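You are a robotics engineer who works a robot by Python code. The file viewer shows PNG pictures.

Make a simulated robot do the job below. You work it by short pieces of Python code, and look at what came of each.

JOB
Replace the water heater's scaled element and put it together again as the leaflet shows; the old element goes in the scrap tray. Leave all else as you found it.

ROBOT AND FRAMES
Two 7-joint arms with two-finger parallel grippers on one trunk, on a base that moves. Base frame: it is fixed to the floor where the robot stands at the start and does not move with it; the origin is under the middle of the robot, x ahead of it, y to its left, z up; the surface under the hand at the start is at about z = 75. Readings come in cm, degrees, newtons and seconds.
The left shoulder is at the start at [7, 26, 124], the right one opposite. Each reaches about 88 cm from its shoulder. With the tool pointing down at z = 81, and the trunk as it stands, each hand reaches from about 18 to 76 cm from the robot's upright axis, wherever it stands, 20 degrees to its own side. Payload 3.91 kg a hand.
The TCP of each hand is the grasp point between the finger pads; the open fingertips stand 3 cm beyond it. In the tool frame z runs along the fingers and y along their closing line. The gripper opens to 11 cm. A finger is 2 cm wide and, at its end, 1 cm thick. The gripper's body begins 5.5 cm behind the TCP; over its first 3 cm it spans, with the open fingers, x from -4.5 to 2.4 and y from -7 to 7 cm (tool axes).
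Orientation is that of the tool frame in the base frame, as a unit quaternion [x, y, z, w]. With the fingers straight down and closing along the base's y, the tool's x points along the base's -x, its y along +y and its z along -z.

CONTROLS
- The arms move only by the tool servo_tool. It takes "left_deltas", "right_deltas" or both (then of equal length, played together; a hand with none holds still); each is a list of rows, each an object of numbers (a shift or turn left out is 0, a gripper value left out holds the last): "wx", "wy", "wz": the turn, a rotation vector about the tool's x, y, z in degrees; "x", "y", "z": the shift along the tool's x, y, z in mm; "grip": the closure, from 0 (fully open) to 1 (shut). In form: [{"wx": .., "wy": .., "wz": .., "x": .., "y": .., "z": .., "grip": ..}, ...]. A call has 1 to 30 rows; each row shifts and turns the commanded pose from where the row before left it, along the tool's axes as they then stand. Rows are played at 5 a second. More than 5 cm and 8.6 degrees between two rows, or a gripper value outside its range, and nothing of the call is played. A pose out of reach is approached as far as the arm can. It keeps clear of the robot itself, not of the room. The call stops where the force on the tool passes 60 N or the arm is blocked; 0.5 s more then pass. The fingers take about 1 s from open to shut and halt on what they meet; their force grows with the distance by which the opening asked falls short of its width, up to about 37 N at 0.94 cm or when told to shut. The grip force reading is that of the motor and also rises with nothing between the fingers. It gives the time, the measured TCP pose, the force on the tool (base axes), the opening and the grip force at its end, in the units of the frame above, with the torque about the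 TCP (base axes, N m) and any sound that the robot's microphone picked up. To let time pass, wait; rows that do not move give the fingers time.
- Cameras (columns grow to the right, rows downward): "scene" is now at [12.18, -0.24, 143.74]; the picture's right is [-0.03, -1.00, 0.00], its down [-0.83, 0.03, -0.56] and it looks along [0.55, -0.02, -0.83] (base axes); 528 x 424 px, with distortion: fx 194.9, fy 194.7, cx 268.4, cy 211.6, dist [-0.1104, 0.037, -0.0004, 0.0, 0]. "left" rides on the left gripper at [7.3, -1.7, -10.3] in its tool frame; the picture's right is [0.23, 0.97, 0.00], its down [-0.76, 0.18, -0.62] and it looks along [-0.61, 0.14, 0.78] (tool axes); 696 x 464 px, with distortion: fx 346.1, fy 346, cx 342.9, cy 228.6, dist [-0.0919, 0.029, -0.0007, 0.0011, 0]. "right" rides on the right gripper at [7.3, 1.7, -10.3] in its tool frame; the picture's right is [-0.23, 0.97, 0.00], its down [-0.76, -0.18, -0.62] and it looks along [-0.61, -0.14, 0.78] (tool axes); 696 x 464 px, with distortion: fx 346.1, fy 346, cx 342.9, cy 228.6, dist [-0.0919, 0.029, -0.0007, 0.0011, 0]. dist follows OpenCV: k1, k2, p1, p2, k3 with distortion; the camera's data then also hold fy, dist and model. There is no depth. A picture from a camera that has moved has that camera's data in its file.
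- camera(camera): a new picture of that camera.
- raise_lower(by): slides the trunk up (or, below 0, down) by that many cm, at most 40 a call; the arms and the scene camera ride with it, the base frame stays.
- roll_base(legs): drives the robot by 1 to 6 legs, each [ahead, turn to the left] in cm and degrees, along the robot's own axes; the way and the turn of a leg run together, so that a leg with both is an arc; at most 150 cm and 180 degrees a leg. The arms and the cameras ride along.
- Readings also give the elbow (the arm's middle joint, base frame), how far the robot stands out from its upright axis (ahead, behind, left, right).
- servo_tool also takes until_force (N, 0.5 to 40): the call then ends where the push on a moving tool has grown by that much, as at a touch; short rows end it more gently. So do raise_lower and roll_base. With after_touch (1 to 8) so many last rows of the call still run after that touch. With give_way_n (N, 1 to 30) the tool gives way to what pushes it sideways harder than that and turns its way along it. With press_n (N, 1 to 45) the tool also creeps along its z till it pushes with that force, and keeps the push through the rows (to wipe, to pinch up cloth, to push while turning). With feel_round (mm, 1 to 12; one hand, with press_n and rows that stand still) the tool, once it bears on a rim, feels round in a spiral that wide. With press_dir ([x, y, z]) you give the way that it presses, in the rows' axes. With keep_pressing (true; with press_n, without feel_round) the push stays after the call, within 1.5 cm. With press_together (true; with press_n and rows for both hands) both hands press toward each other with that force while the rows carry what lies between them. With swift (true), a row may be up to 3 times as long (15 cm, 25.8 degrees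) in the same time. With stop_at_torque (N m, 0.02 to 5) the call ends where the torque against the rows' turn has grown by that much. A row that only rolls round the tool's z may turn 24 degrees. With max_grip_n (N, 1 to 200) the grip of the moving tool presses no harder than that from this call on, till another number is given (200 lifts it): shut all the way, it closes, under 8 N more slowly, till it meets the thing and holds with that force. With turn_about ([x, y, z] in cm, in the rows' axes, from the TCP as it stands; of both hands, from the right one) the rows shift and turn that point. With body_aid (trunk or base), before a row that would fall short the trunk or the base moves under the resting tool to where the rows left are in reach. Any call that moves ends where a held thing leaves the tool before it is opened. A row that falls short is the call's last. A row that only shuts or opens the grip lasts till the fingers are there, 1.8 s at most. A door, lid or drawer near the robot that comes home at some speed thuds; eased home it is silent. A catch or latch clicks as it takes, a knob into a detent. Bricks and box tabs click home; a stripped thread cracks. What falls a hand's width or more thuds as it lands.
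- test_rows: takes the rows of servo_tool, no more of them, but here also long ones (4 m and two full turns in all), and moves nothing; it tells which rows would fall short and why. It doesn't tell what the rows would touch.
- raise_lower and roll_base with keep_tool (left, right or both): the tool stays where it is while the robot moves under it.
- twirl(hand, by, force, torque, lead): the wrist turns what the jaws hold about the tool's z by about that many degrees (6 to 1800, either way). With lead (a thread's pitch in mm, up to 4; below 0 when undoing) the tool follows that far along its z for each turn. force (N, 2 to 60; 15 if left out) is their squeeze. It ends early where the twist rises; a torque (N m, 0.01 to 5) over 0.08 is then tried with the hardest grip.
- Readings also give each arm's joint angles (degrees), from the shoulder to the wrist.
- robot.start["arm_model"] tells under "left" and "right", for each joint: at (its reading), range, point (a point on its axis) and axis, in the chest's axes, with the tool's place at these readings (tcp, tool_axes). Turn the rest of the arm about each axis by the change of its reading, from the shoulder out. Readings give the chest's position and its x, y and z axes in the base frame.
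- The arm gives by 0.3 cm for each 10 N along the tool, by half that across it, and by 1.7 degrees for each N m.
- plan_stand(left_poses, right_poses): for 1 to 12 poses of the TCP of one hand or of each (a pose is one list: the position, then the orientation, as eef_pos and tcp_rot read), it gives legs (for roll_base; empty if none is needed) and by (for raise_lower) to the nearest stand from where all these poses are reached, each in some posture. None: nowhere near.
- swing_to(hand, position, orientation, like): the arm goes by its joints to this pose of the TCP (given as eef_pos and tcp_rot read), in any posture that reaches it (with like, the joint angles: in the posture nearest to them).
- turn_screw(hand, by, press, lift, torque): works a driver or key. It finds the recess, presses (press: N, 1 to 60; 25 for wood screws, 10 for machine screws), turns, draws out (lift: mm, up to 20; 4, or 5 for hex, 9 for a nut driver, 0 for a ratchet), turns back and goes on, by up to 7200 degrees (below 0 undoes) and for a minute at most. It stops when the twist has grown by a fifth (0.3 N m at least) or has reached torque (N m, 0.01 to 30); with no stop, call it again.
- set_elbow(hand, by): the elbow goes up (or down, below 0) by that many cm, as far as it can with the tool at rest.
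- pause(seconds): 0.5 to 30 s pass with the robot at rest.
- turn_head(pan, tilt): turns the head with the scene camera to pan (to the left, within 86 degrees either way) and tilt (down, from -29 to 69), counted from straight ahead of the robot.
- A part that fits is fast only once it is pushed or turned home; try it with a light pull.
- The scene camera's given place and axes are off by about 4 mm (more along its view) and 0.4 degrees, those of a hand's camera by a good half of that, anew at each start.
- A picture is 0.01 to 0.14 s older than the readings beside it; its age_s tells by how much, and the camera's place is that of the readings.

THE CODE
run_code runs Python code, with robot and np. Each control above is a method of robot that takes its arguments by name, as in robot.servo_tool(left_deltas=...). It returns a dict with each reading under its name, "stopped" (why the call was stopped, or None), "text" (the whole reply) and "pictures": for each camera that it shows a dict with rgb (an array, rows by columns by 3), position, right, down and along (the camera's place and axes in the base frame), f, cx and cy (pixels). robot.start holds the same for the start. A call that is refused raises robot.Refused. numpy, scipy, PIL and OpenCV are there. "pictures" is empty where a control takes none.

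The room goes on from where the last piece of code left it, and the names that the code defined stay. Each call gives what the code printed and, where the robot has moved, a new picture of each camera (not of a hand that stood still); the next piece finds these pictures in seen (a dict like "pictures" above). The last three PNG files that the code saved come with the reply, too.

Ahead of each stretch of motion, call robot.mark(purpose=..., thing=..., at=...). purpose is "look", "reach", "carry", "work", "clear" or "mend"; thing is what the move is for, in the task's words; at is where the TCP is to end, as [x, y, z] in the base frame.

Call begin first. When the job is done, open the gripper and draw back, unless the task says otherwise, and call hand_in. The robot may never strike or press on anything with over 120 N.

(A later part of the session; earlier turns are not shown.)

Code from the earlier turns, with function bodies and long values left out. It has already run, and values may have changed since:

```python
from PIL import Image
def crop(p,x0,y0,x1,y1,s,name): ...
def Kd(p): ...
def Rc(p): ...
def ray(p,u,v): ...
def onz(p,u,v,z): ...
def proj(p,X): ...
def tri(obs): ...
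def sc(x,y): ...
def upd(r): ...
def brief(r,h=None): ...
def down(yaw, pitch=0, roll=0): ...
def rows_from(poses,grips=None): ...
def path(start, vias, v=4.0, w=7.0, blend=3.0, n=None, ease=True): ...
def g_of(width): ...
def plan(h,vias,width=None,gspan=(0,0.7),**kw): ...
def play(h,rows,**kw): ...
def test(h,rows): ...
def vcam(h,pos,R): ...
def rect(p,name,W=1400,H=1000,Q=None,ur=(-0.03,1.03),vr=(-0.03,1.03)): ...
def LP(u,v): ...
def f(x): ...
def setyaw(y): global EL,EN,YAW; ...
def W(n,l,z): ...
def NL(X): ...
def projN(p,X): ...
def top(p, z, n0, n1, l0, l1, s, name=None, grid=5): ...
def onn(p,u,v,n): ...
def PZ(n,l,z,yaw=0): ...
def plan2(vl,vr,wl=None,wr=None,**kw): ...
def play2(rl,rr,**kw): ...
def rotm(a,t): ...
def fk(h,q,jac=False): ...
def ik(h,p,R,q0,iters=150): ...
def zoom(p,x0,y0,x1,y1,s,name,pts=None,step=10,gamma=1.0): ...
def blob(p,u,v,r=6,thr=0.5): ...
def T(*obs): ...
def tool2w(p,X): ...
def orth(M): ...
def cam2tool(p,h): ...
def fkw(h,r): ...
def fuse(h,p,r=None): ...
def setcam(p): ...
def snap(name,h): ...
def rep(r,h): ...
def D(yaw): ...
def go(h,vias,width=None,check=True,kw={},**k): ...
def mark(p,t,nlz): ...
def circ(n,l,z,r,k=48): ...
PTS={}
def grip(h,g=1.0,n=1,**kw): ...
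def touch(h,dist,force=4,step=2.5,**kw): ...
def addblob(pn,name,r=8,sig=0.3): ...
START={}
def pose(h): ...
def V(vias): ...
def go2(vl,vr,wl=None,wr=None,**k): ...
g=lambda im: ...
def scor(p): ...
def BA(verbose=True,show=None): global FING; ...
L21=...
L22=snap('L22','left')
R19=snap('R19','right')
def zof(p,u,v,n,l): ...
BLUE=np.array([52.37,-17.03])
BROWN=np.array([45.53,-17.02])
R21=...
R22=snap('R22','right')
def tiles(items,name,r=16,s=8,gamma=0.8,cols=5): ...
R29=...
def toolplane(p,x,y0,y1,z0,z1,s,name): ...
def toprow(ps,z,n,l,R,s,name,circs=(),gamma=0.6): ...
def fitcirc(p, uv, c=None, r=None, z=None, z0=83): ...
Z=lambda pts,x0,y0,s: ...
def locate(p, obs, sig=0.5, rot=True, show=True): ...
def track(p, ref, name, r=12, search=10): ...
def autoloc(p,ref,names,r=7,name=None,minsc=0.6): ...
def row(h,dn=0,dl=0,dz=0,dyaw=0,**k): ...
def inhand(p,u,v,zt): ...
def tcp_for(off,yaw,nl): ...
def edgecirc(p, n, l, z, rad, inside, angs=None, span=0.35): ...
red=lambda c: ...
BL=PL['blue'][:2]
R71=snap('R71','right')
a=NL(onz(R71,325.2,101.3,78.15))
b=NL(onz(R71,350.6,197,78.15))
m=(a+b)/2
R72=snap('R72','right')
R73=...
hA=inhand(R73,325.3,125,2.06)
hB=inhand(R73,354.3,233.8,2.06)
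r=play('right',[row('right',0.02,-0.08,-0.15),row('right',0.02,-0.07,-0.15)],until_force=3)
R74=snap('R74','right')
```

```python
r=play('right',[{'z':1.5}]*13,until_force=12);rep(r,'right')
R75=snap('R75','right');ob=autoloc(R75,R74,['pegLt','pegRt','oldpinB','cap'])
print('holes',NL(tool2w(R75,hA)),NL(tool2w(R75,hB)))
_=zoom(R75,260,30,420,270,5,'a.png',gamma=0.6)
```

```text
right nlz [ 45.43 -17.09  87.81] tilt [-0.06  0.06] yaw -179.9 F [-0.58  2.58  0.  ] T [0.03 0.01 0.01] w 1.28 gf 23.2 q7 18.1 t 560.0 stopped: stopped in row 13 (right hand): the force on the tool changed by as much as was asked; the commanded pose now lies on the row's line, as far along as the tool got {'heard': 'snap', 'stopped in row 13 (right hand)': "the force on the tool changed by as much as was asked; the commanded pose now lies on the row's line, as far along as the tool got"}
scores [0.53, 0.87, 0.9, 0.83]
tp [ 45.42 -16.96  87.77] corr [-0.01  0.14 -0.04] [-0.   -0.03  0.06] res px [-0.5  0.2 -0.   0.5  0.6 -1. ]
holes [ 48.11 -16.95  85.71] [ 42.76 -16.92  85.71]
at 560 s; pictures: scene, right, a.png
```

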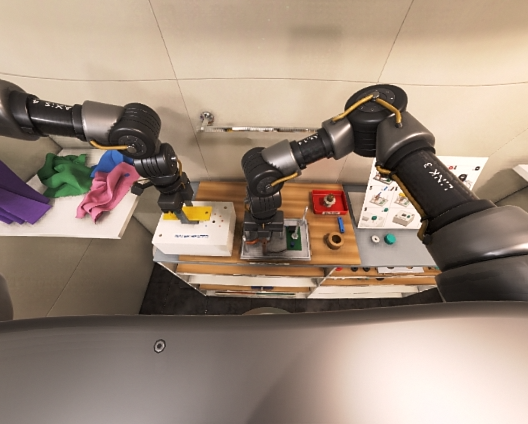

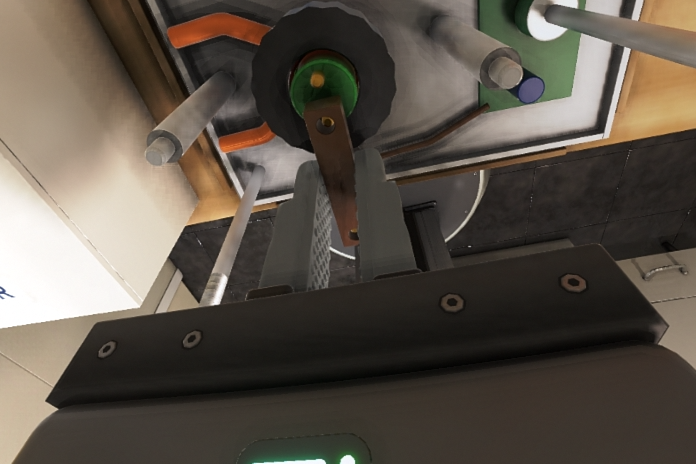

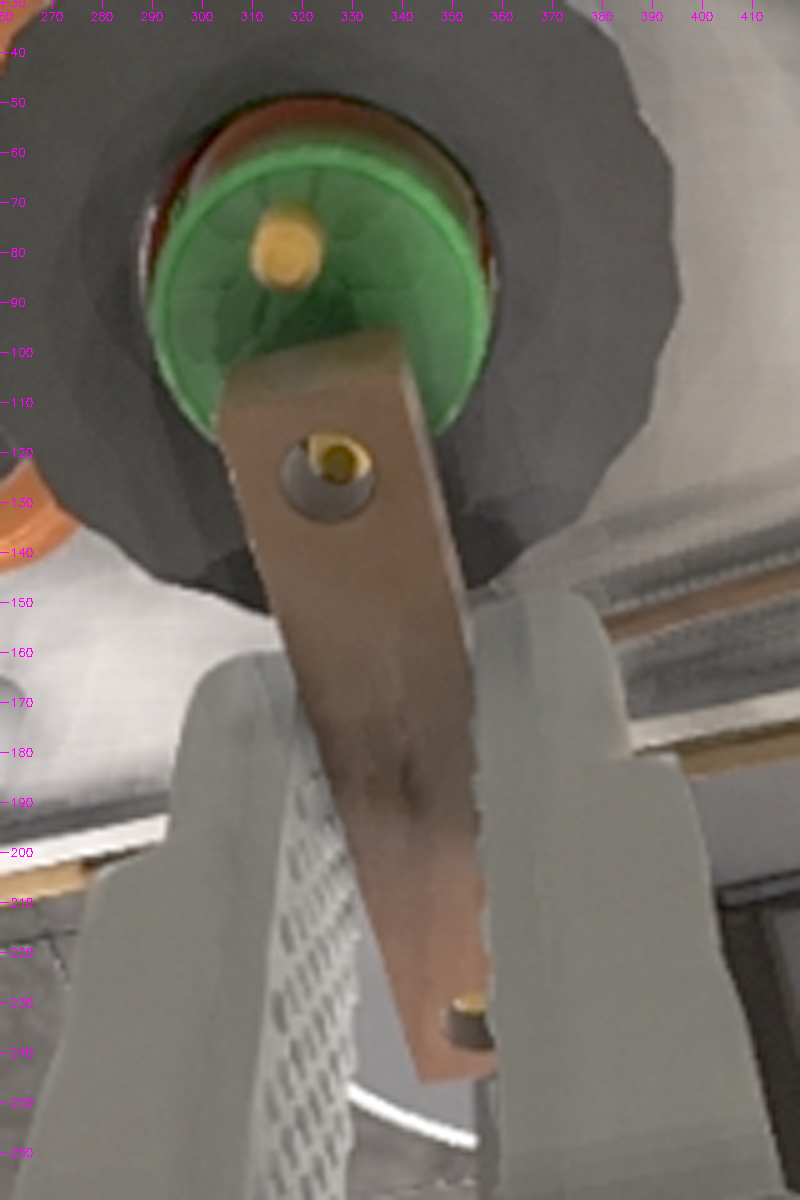

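```python
r=play('right',[{'z':-0.5},{'z':-0.5},{},{},{},{}]);rep(r,'right')
R76=snap('R76','right');ob=autoloc(R76,R75,['pegLt','pegRt','oldpinB','cap'])
```

```text
right nlz [ 45.43 -17.09  87.8 ] tilt [-0.11  0.15] yaw -179.9 F [-0.52  4.86 -2.7 ] T [0.   0.01 0.  ] w 1.28 gf 23.3 q7 18.2 t 561.3 stopped: None {'left_mean force': [-0.06, -0.02, -0.62], 'right_mean force': [-2.64, 4.14, -2.34]}
scores [0.96, 0.94, 0.98, 0.93]
tp [ 45.43 -16.97  87.78] corr [-0.    0.13 -0.02] [-0.01 -0.01  0.02] res px [ 0.  -0.1 -0.2  0.1 -0.2  0.2  0.3 -0.2]
at 561 s; pictures: scene
```

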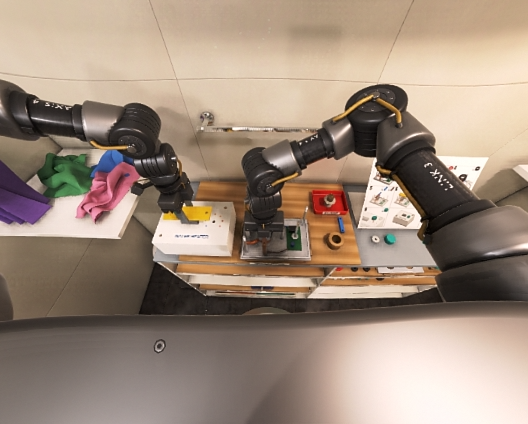

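```python
mark('clear','brown link',(*BROWN,95))
r=play('right',[row('right',0,0.07,-0.09),{'grip':g_of(2.0)},{'grip':g_of(2.8)}]);rep(r,'right')
R77=snap('R77','right');_=zoom(R77,260,30,420,270,5,'b.png',gamma=0.6)
if 'heard' not in r:
    mark('reach','blue link',(*BL,80.15))
    r=go('right',[(45.45,-16.97,95.3,180),(54.5,-45,95.3,180),(*BL,87,180),(*BL,83.3,180)],v=4.0,blend=2.0)
    R78=snap('R78','right');_=zoom(R78,240,40,450,260,5,'a.png',gamma=0.8)
```

```text
right nlz [ 45.43 -17.23  87.73] tilt [-0.09 -0.04] yaw -179.9 F [-0.18  0.08 -0.7 ] T [0.01 0.   0.03] w 2.79 gf 0.0 q7 18.0 t 562.5 stopped: None {'left_mean force': [0.1, -0.1, -0.74], 'right_mean force': [-0.15, -0.19, 0.1]}
right nlz [ 54.89 -47.11  83.2 ] tilt [-0.03  0.06] yaw -179.9 F [-0.55  0.25  0.  ] T [-0.04 -0.04  0.03] w 2.79 gf 0.1 q7 -25.8 t 566.2 stopped: None {}
at 566 s; pictures: scene, right, b.png, a.png
```

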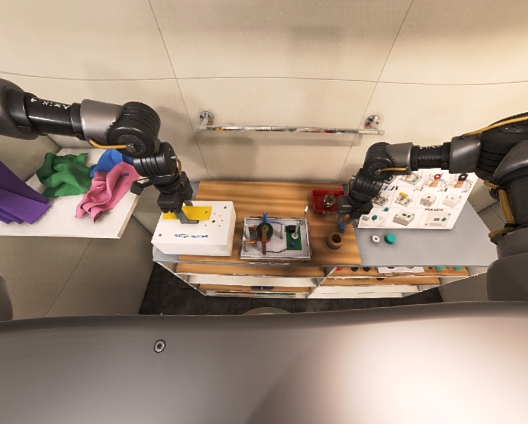

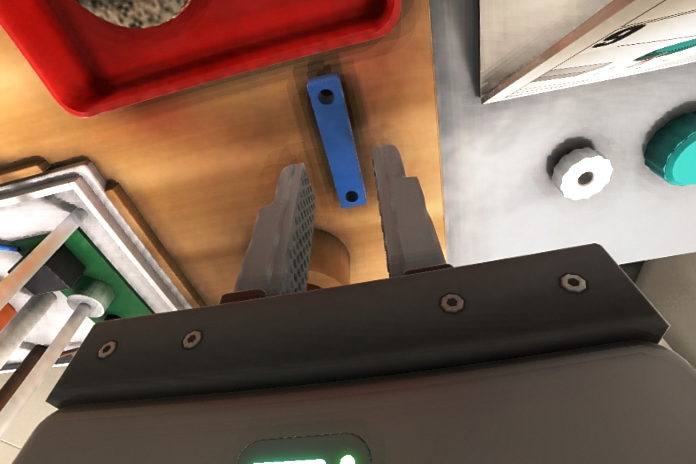

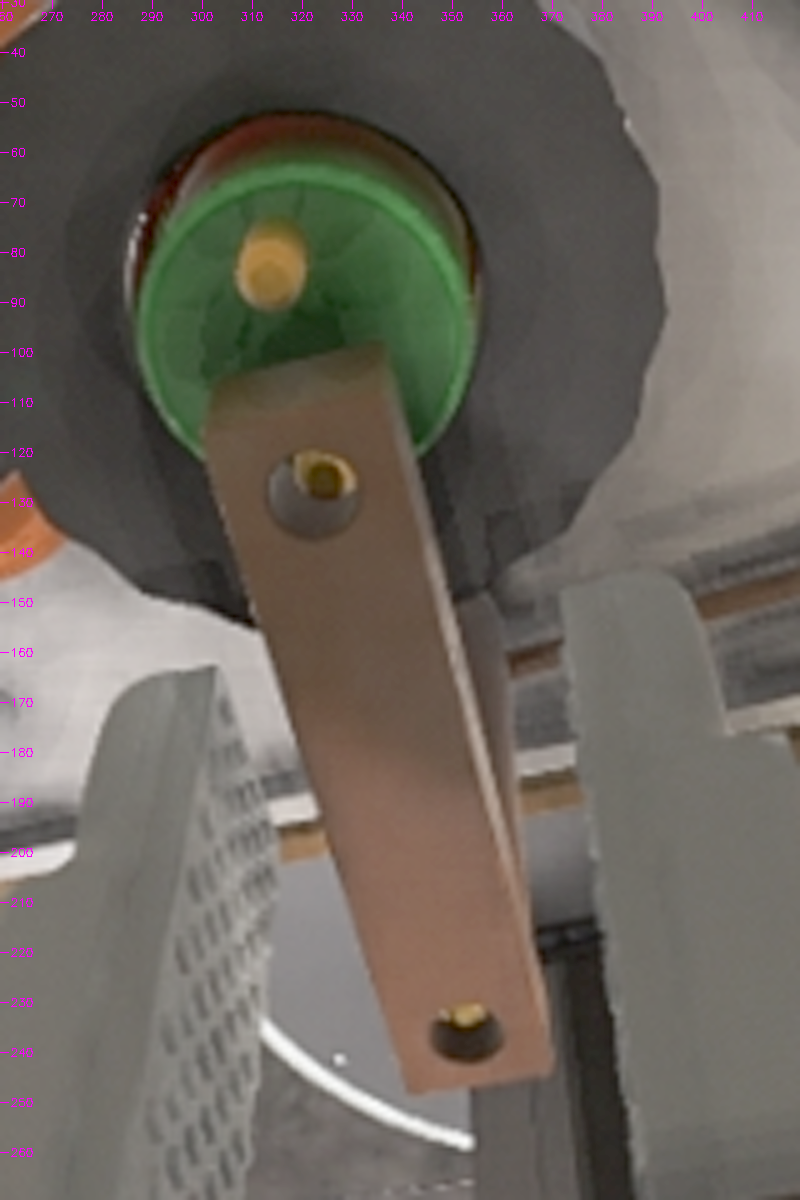

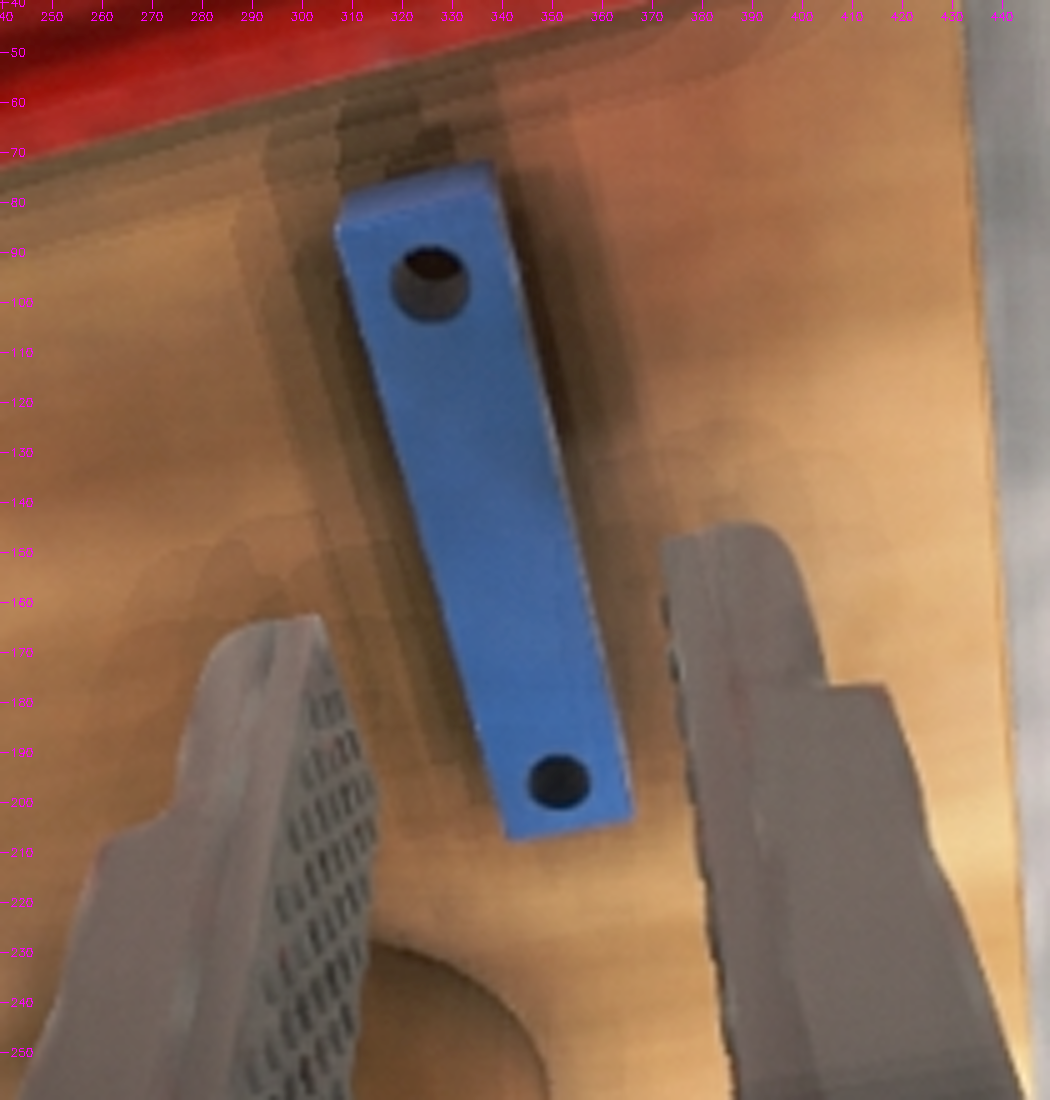

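```python
a=NL(onz(R78,325.7,96.3,78.15));b=NL(onz(R78,351.4,195.8,78.15));print(a,b,(a+b)/2,np.linalg.norm(a-b))
m=(a+b)/2
START['right']=R78
r=go('right',[(m[0],m[1]-0.02,80.17,180)],v=1.4,kw=dict(until_force=3))
r=grip('right',1.0,2,max_grip_n=25)
R79=snap('R79','right')
if 1.1<r['right_gripper_width']<1.5:
    mark('carry','blue link',(*BLUE,87.75))
    r=go('right',[(m[0],m[1],86,180),(54.5,-45,95.3,180),(*BLUE,95.3,180),(*BLUE,89.5,180)],v=4.0,blend=2.0)
    R80=snap('R80','right');ob=autoloc(R80,R22,['pegLt','pegRt','cap','shaft'],name='c.png')
    _=zoom(R80,260,50,420,280,5,'a.png',gamma=0.6)
```

```text
[ 57.72 -47.03  78.15] [ 52.37 -47.02  78.15] [ 55.04 -47.02  78.15] 5.3491842680787585
right nlz [ 55.06 -47.01  80.18] tilt [-0.07  0.07] yaw 179.7 F [-0.34 -0.5   0.7 ] T [0. 0. 0.] w 2.79 gf 0.0 q7 -27.4 t 567.9 stopped: None {}
right nlz [ 55.03 -46.95  80.25] tilt [0.14 0.02] yaw 179.6 F [-0.07 -0.63  0.7 ] T [0.01 0.04 0.02] w 1.3 gf 22.4 q7 -27.4 t 569.2 stopped: None {'left_mean force': [0.01, -0.09, -0.41], 'right_mean force': [0.13, 0.09, 0.41]}
right nlz [ 52.45 -16.99  89.63] tilt [0.18 0.11] yaw -179.8 F [-0.17  1.07 -1.  ] T [ 0.02 -0.01  0.01] w 1.3 gf 22.2 q7 5.2 t 572.9 stopped: None {}
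scores [0.95, 0.88, 0.95, 0.98]
tp [ 52.52 -16.83  89.57] corr [ 0.07  0.16 -0.06] [-0.02 -0.   -0.05] res px [-0.3 -0.8  0.1  0.2 -0.2  0.4 -0.   0.2]
at 573 s; pictures: scene, right, c.png, a.png
```

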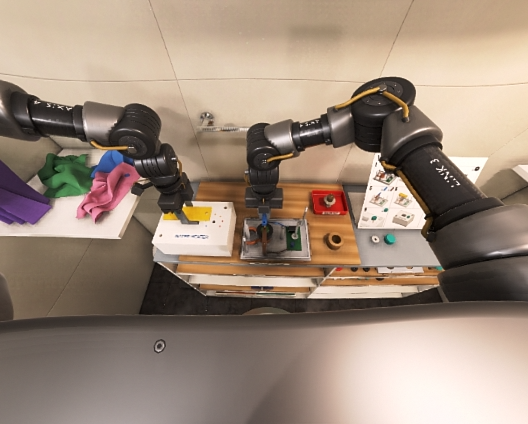

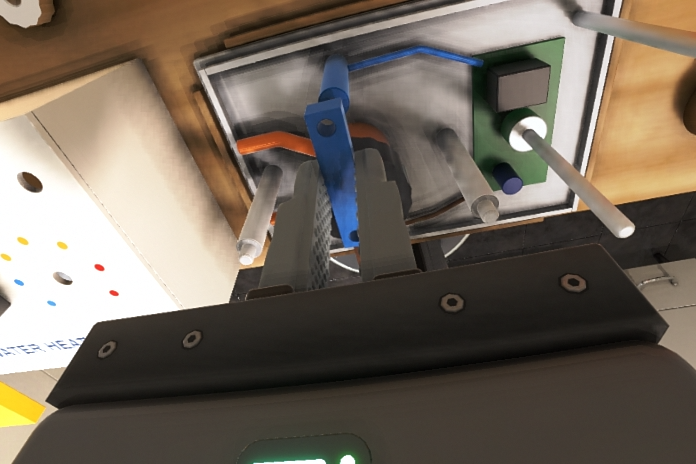

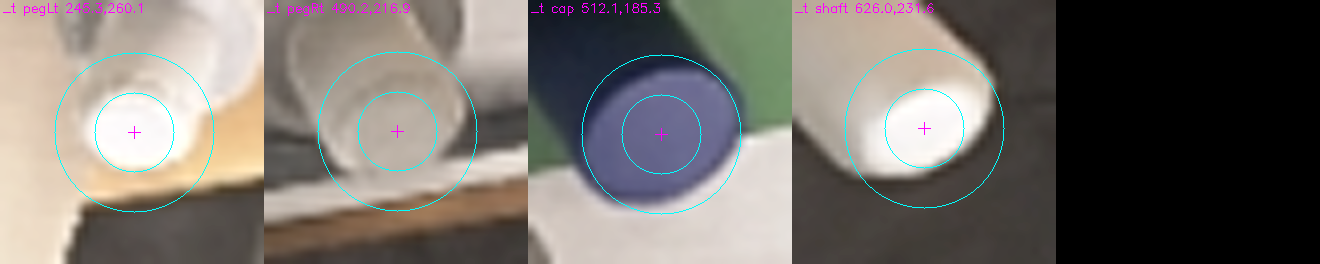

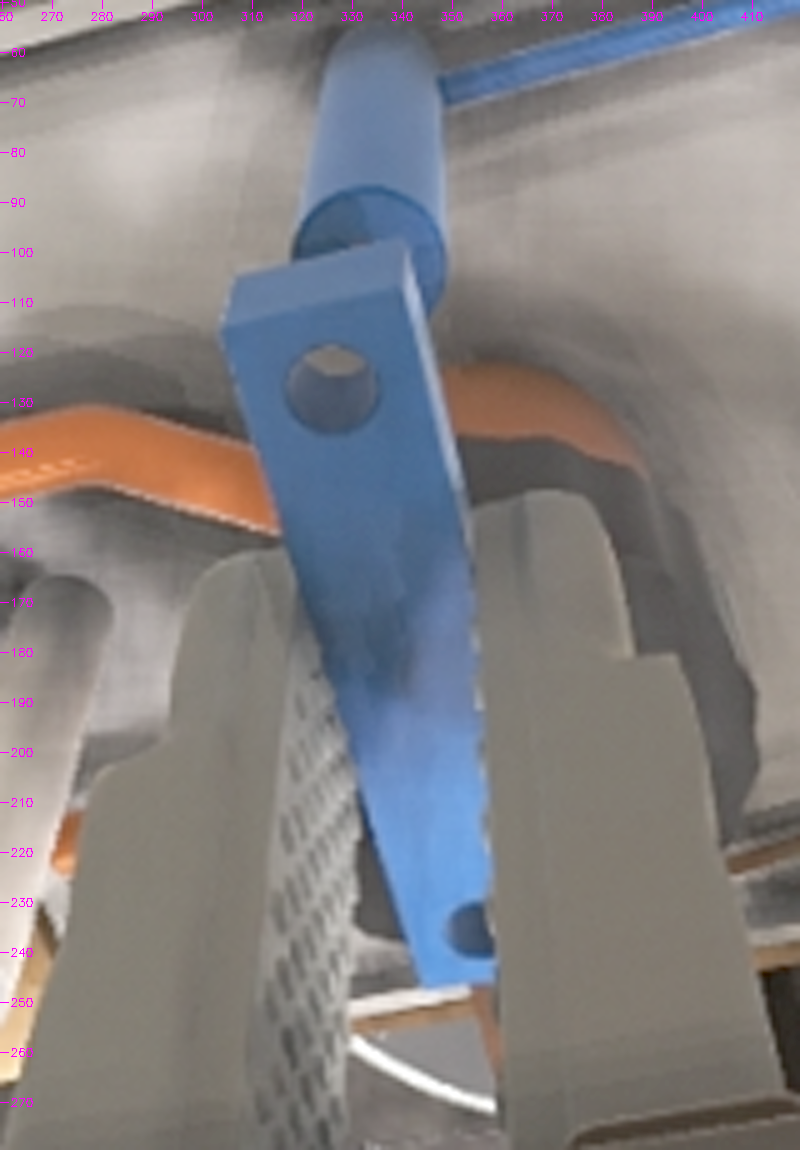

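```python
hA=inhand(R80,326.2,127.3,2.06);hB=inhand(R80,354.8,235.5,2.06);print(hA,hB,np.linalg.norm(hA-hB))
print('at removal',inhand(R22,326.8,130.5,2.0),inhand(R22,355,239,2.0))
tgt=np.array([(55.01+49.66)/2,-17.02]);cur=(NL(tool2w(R80,hA))+NL(tool2w(R80,hB)))[:2]/2;print(cur,tgt)
dn,dl=(tgt-cur)*0.8
mark('work','blue link',(*BLUE,87.75))
r=play('right',[row('right',dn/2,dl/2,-0.3),row('right',dn/2,dl/2,-0.3)],until_force=3);rep(r,'right')
R81=snap('R81','right');ob=autoloc(R81,R22,['pegLt','pegRt','cap','shaft'])
print('holes',NL(tool2w(R81,hA)),NL(tool2w(R81,hB)),'pins',PTS['bluepin'],PTS['oldpinB'])
```

```text
[2.59 0.02 2.06] [-2.77 -0.04  2.06] 5.362327759532887
at removal [2.49 0.02 2.  ] [-2.93 -0.07  2.  ]
[ 52.44 -16.82] [ 52.33 -17.02]
right nlz [ 52.41 -17.2   88.78] tilt [0.09 0.06] yaw -179.8 F [-0.4  -0.15  0.2 ] T [-0.03  0.03 -0.03] w 1.3 gf 21.6 q7 4.9 t 573.6 stopped: None {}
scores [0.84, 0.57, 0.92, 0.92]
tp [ 52.47 -17.05  88.79] corr [0.06 0.16 0.01] [-0.01  0.   -0.03] res px [-0.3 -0.4 -0.2  0.3  0.1  0.1]
holes [ 55.06 -17.06  86.73] [ 49.7  -17.01  86.73] pins [ 55.01 -17.01  85.4 ] [ 49.67 -16.98  85.41]
at 574 s; pictures: scene, right
```

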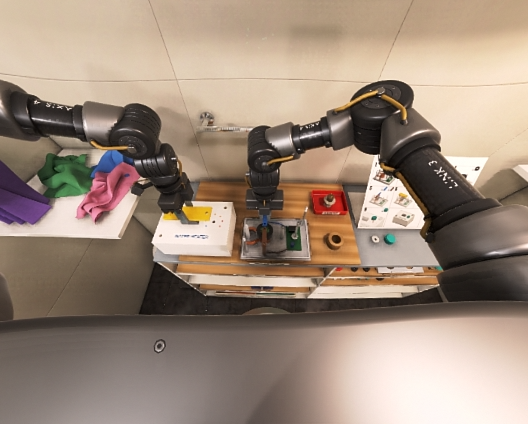

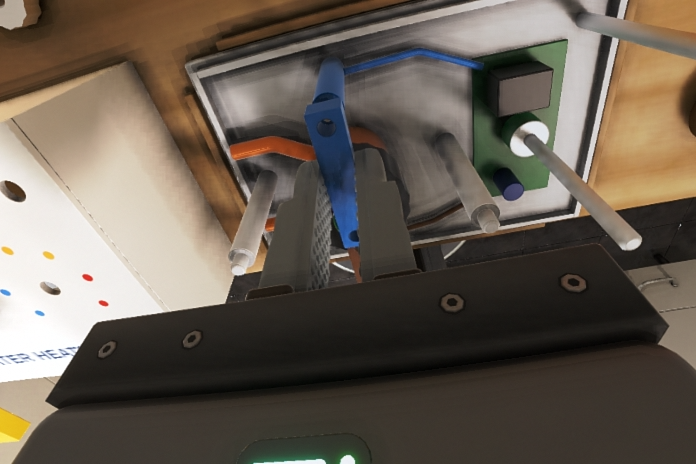

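```python
r=play('right',[{'z':1.5}]*13,until_force=12);rep(r,'right')
R82=snap('R82','right');ob=autoloc(R82,R21,['pegLt','pegRt','cap','shaft'])
print('holes',NL(tool2w(R82,hA)),NL(tool2w(R82,hB)))
_=zoom(R82,260,50,420,280,5,'a.png',gamma=0.6)
if r.get('heard')=='snap':
    r=play('right',[{'z':-0.5},{'z':-0.5},{},{},{},{}]);rep(r,'right')
```

```text
right nlz [ 52.38 -17.13  87.83] tilt [0.14 0.12] yaw -179.8 F [-0.17 -0.14 -0.4 ] T [-0.01 -0.02  0.02] w 1.3 gf 22.2 q7 4.4 t 576.6 stopped: stopped in row 12 (right hand): the force on the tool changed by as much as was asked; the commanded pose now lies on the row's line, as far along as the tool got {'heard': 'snap', 'stopped in row 12 (right hand)': "the force on the tool changed by as much as was asked; the commanded pose now lies on the row's line, as far along as the tool got"}
scores [0.88, 0.83, 0.94, 0.95]
tp [ 52.46 -16.97  87.83] corr [ 0.08  0.16 -0.  ] [-0.02 -0.01 -0.05] res px [-0.5 -0.5  0.3 -0.2  0.1  0.4 -0.2  0.3]
holes [ 55.05 -16.98  85.78] [ 49.69 -16.94  85.77]
right nlz [ 52.38 -17.14  87.83] tilt [0.08 0.06] yaw -179.8 F [-1.14 -0.8  -2.4 ] T [0.02 0.02 0.02] w 1.3 gf 22.5 q7 4.4 t 577.8 stopped: None {'left_mean force': [0.16, -0.09, -0.57], 'right_mean force': [-0.7, -0.44, -2.81]}
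at 578 s; pictures: scene, right, a.png
```

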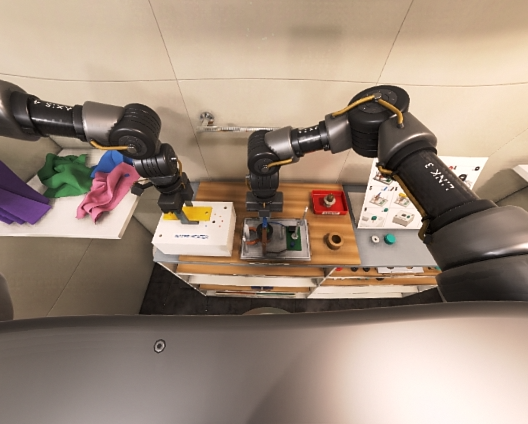

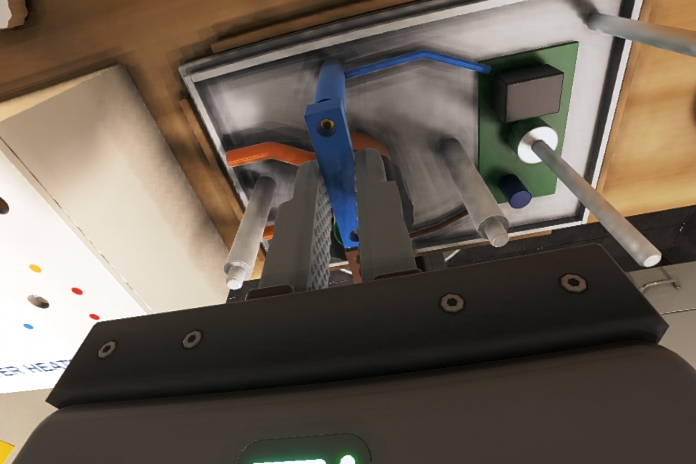

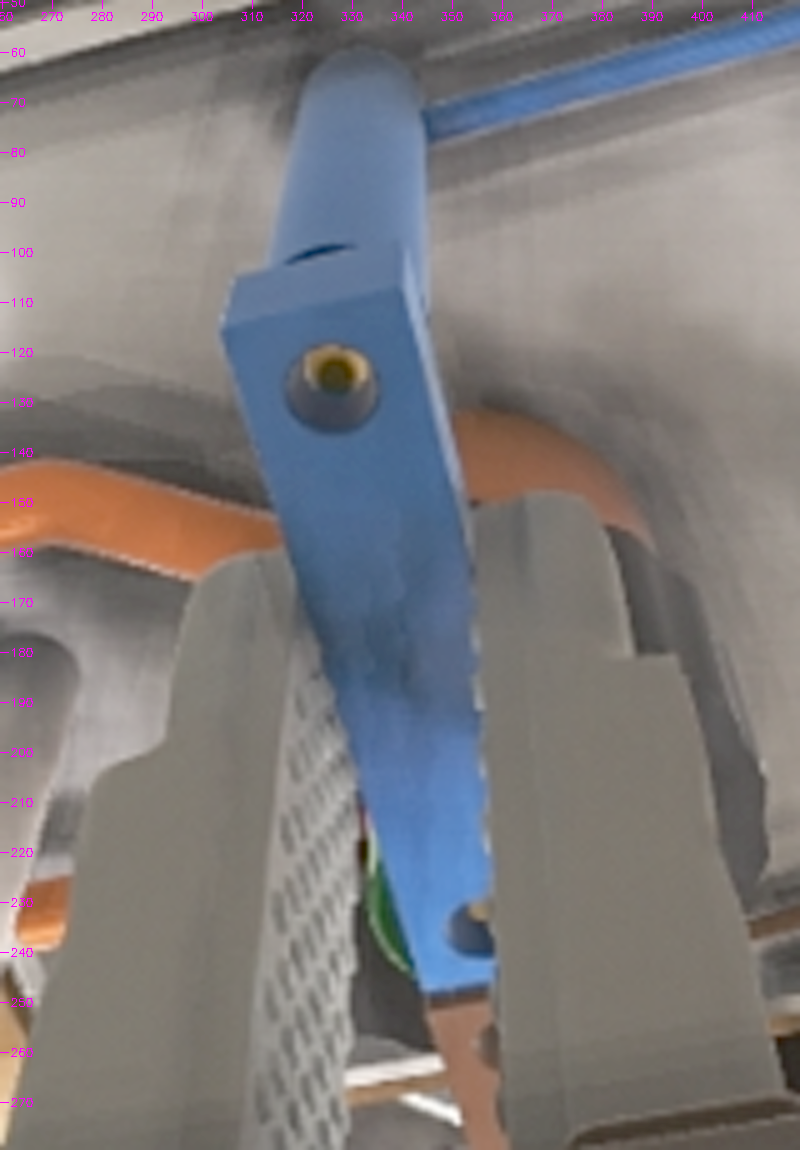

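```python
mark('clear','blue link',(52,-41,103))
r=play('right',[row('right',-0.01,0,-0.09),{'grip':g_of(2.0)},{'grip':g_of(2.8)}]);rep(r,'right')
r=go('right',[(52.4,-17.1,94.5,180)],width=5.0,gspan=(0.5,1.0),v=2.5)
R83=snap('R83','right');ob=autoloc(R83,R19,['pegRt','cap','shaft','studR'])
a=zoom(R83,290,50,420,270,5,'x.png',gamma=0.6);b=zoom(R19,290,50,420,270,5,'x.png',gamma=0.6)
import os;os.remove('x.png');Image.fromarray(np.hstack([b,a])).save('a.png')
```

```text
right nlz [ 52.42 -17.21  87.77] tilt [0.05 0.08] yaw -179.8 F [0.17 0.14 0.2 ] T [ 0.02 -0.03  0.  ] w 2.8 gf 0.1 q7 4.3 t 578.9 stopped: None {'left_mean force': [0.0, -0.03, -0.26], 'right_mean force': [-0.38, 0.14, 0.08]}
right nlz [ 52.36 -17.16  94.64] tilt [0.23 0.17] yaw -180.0 F [ 0.44  0.24 -0.9 ] T [-0.03  0.    0.04] w 5.01 gf 0.1 q7 7.3 t 580.1 stopped: None {}
scores [0.85, 0.97, 0.96, 0.98]
tp [ 52.38 -17.06  94.61] corr [ 0.02  0.1  -0.02] [ 0.01 -0.01 -0.02] res px [-0.2 -0.3 -0.2  0.1 -0.2  0.1  0.2  0.1]
at 580 s; pictures: scene, right, a.png
```

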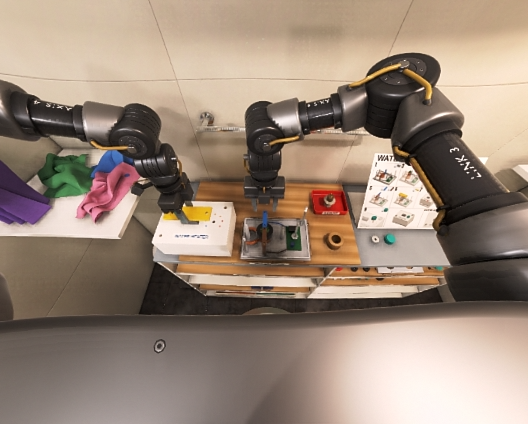

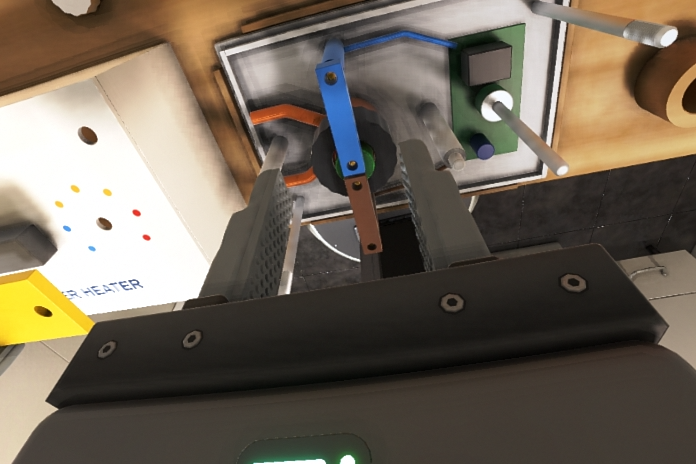

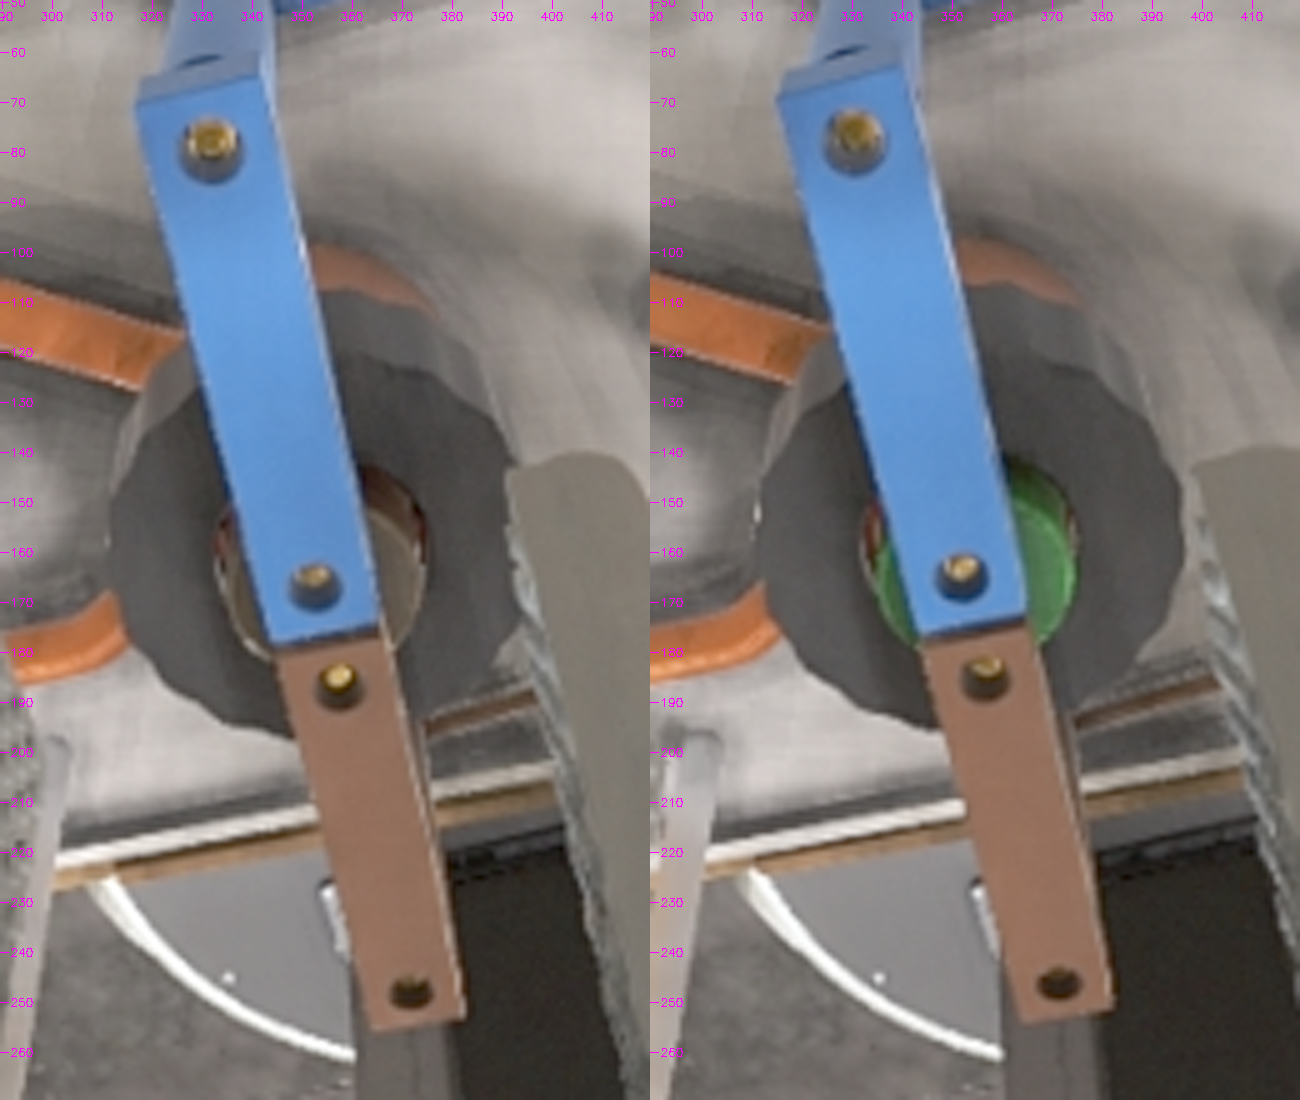

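```python
mark('carry','yellow guard',(48.95,-17.05,89.1))
r=go2([(49,-14,95.3,-90),(48.98,-17.05,93.5,-90),(48.98,-17.05,90.6,-90)],[(52.6,-20,97,170),(54,-41.5,102,90)],None,None,v=3.4,w=6.5,blend=1.6)
L23=snap('L23','left');R84=snap('R84','right')
ob=autoloc(L23,L22,['brownH','blueH','blueC'])
_=zoom(L23,170,0,530,300,3,'a.png')
```

```text
left nlz [ 49.08 -17.11  90.77] tilt [ 0.05 -0.  ] yaw -90.1 F [-0.62 -0.16 -0.2 ] T [0.   0.01 0.  ] w 4.71 gf 21.4 q7 97.1 t 584.3 stopped: None {}
right nlz [ 53.92 -41.22 102.01] tilt [-0.08 -0.06] yaw 89.9 F [ 0.41 -0.3   0.4 ] T [-0.02  0.02  0.01] w 5.01 gf 0.0 q7 81.3 t 584.3 stopped: None {}
scores [0.99, 0.98, 1.0]
tp [ 49.12 -16.9   90.74] corr [ 0.04  0.21 -0.03] [ 0.02 -0.02 -0.04] res px [ 0.  -0.8  0.1  0.3  0.   0.2]
at 584 s; pictures: scene, right, left, a.png
```

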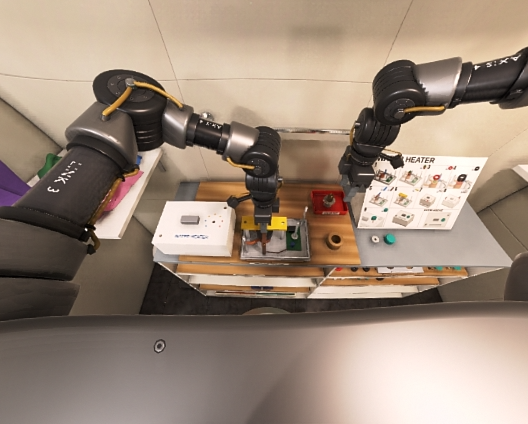

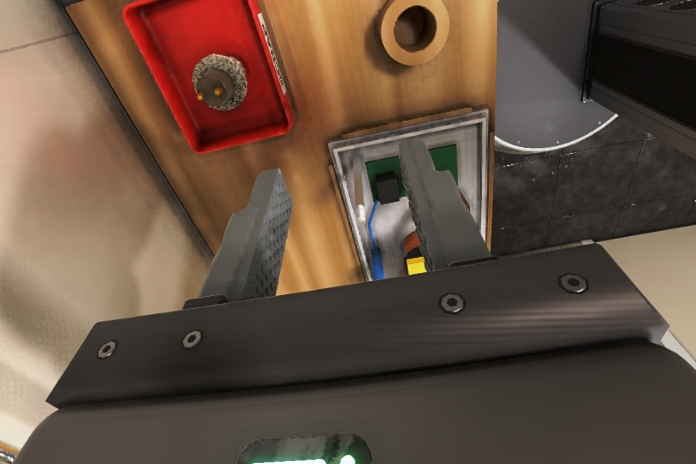

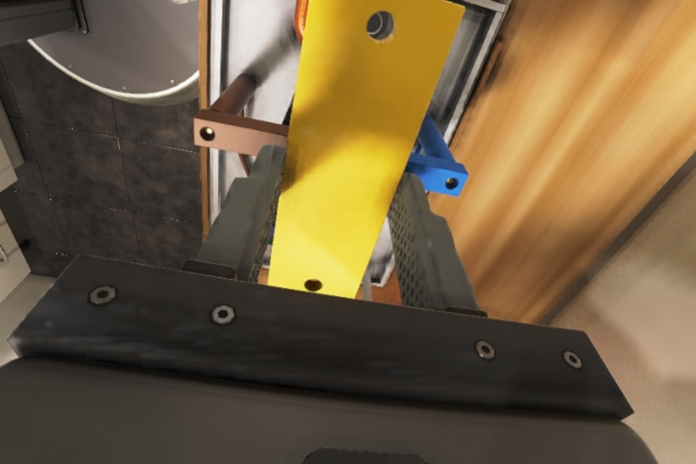

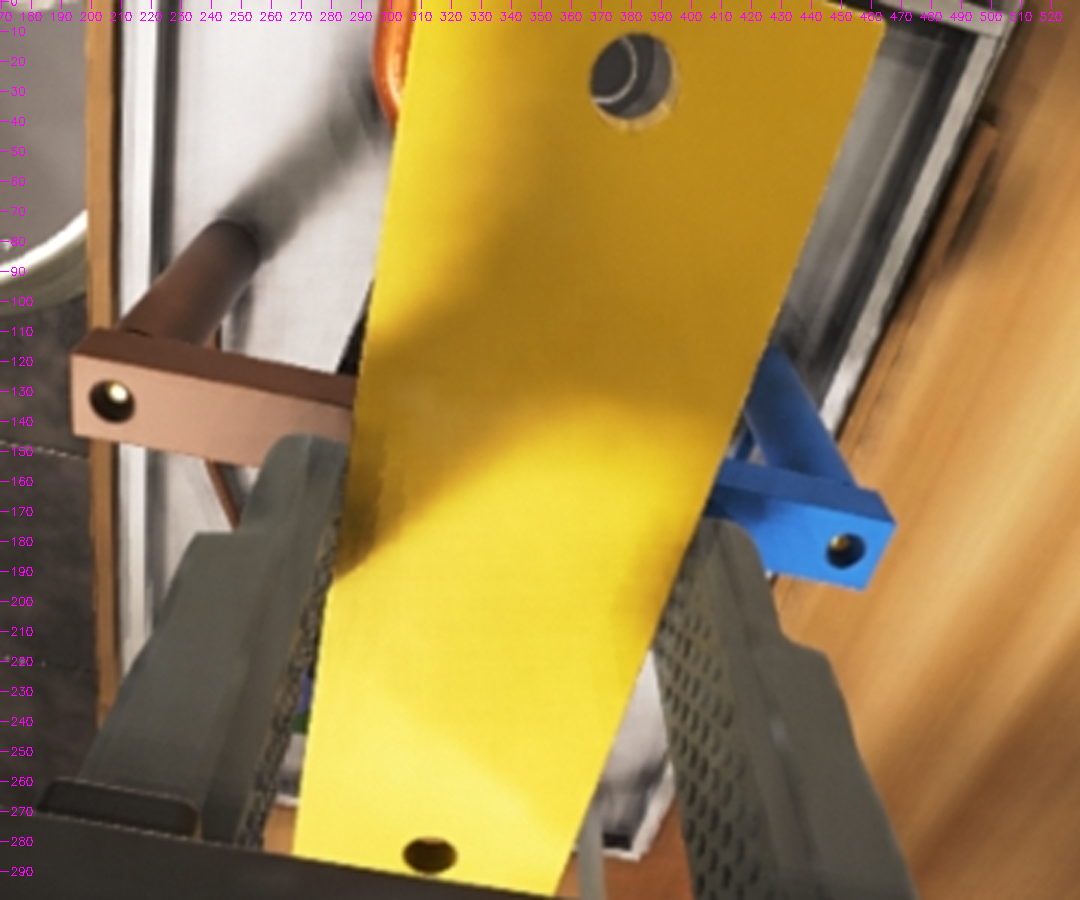

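```python
zt=NL(L21['tp'])[2]-86.85
gA=inhand(L23,380.8,27,zt);gB=inhand(L23,313,284.7,zt);print(gA,gB,np.linalg.norm(gA-gB))
cur=(NL(tool2w(L23,gA))+NL(tool2w(L23,gB)))[:2]/2;tgt=(PTS['pegLt']+PTS['pegRt'])[:2]/2;print(NL(tool2w(L23,gA)),NL(tool2w(L23,gB)),PTS['pegLt'],PTS['pegRt'])
dn,dl=(tgt-cur)*0.7;print(dn,dl)
mark('work','yellow guard',(48.95,-17.15,89.1))
r=play('left',[row('left',dn/2,dl/2,-0.4),row('left',dn/2,dl/2,-0.4)],until_force=3);rep(r,'left')
L24=snap('L24','left');ob=autoloc(L24,L23,['brownH','blueH','blueC'])
print(NL(tool2w(L24,gA)),NL(tool2w(L24,gB)))
_=zoom(L24,340,0,420,60,10,'a.png')
```

```text
[ 6.19 -0.04  2.22] [-6.12 -0.01  2.22] 12.315471595200613
[ 49.09 -10.71  88.52] [ 49.1  -23.03  88.52] [ 48.94 -10.78  86.86] [ 48.89 -23.19  86.87]
-0.1267179406435133 -0.08348102656830107
left nlz [ 48.93 -17.27  89.87] tilt [-0.04  0.02] yaw -90.1 F [ 0.39  0.37 -1.3 ] T [0.02 0.01 0.02] w 4.71 gf 22.4 q7 97.0 t 585.0 stopped: None {}
scores [0.99, 0.98, 0.99]
tp [ 48.98 -17.03  89.82] corr [ 0.05  0.24 -0.05] [0.01 0.   0.01] res px [-0.1 -0.1  0.2 -0.1  0.1 -0.2]
[ 48.95 -10.84  87.61] [ 48.96 -23.15  87.61]
at 585 s; pictures: scene, left, a.png
```

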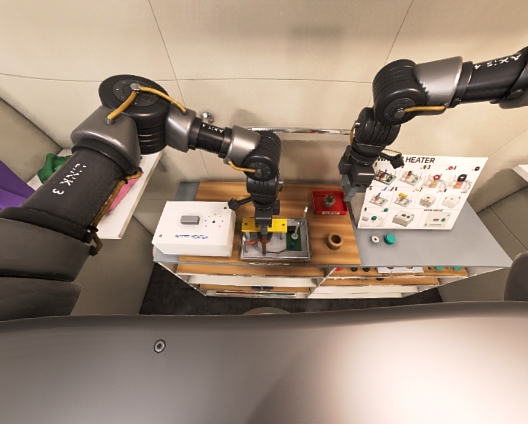

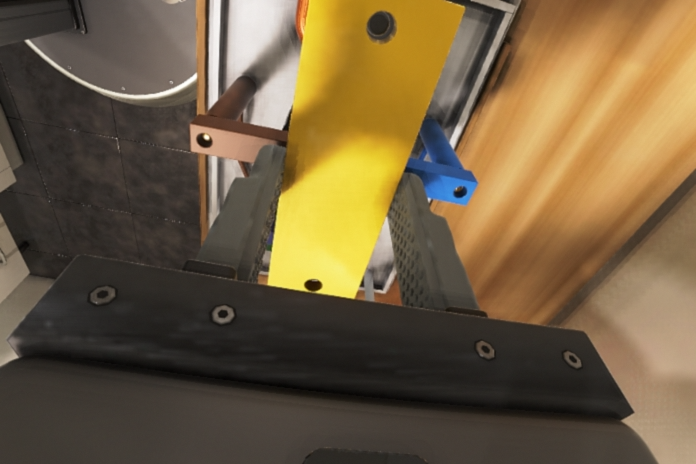

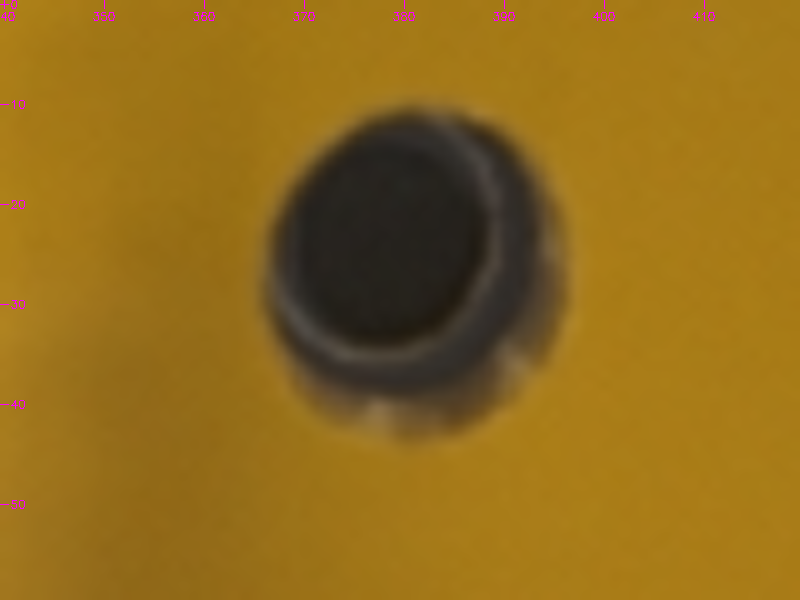

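```python
r=play('left',[{'z':1.4}]*9,until_force=6);rep(r,'left')
L25=snap('L25','left');ob=autoloc(L25,L24,['brownH','blueH','blueC'])
print(NL(tool2w(L25,gA)),NL(tool2w(L25,gB)))
_=zoom(L25,170,0,530,300,3,'a.png')
```

```text
left nlz [ 48.92 -17.1   89.01] tilt [0.04 0.05] yaw -90.2 F [-0.11  0.49  1.4 ] T [0.01 0.03 0.  ] w 4.71 gf 22.0 q7 96.5 t 587.3 stopped: stopped in row 9 (left hand): the force on the tool changed by as much as was asked; the commanded pose now lies on the row's line, as far along as the tool got {'stopped in row 9 (left hand)': "the force on the tool changed by as much as was asked; the commanded pose now lies on the row's line, as far along as the tool got"}
scores [0.99, 0.98, 0.99]
tp [ 48.94 -16.94  89.03] corr [0.03 0.16 0.02] [0.   0.01 0.02] res px [-0.2  0.1  0.1 -0.1  0.2 -0.2]
[ 48.92 -10.75  86.83] [ 48.92 -23.06  86.81]
at 587 s; pictures: scene, left, a.png
```

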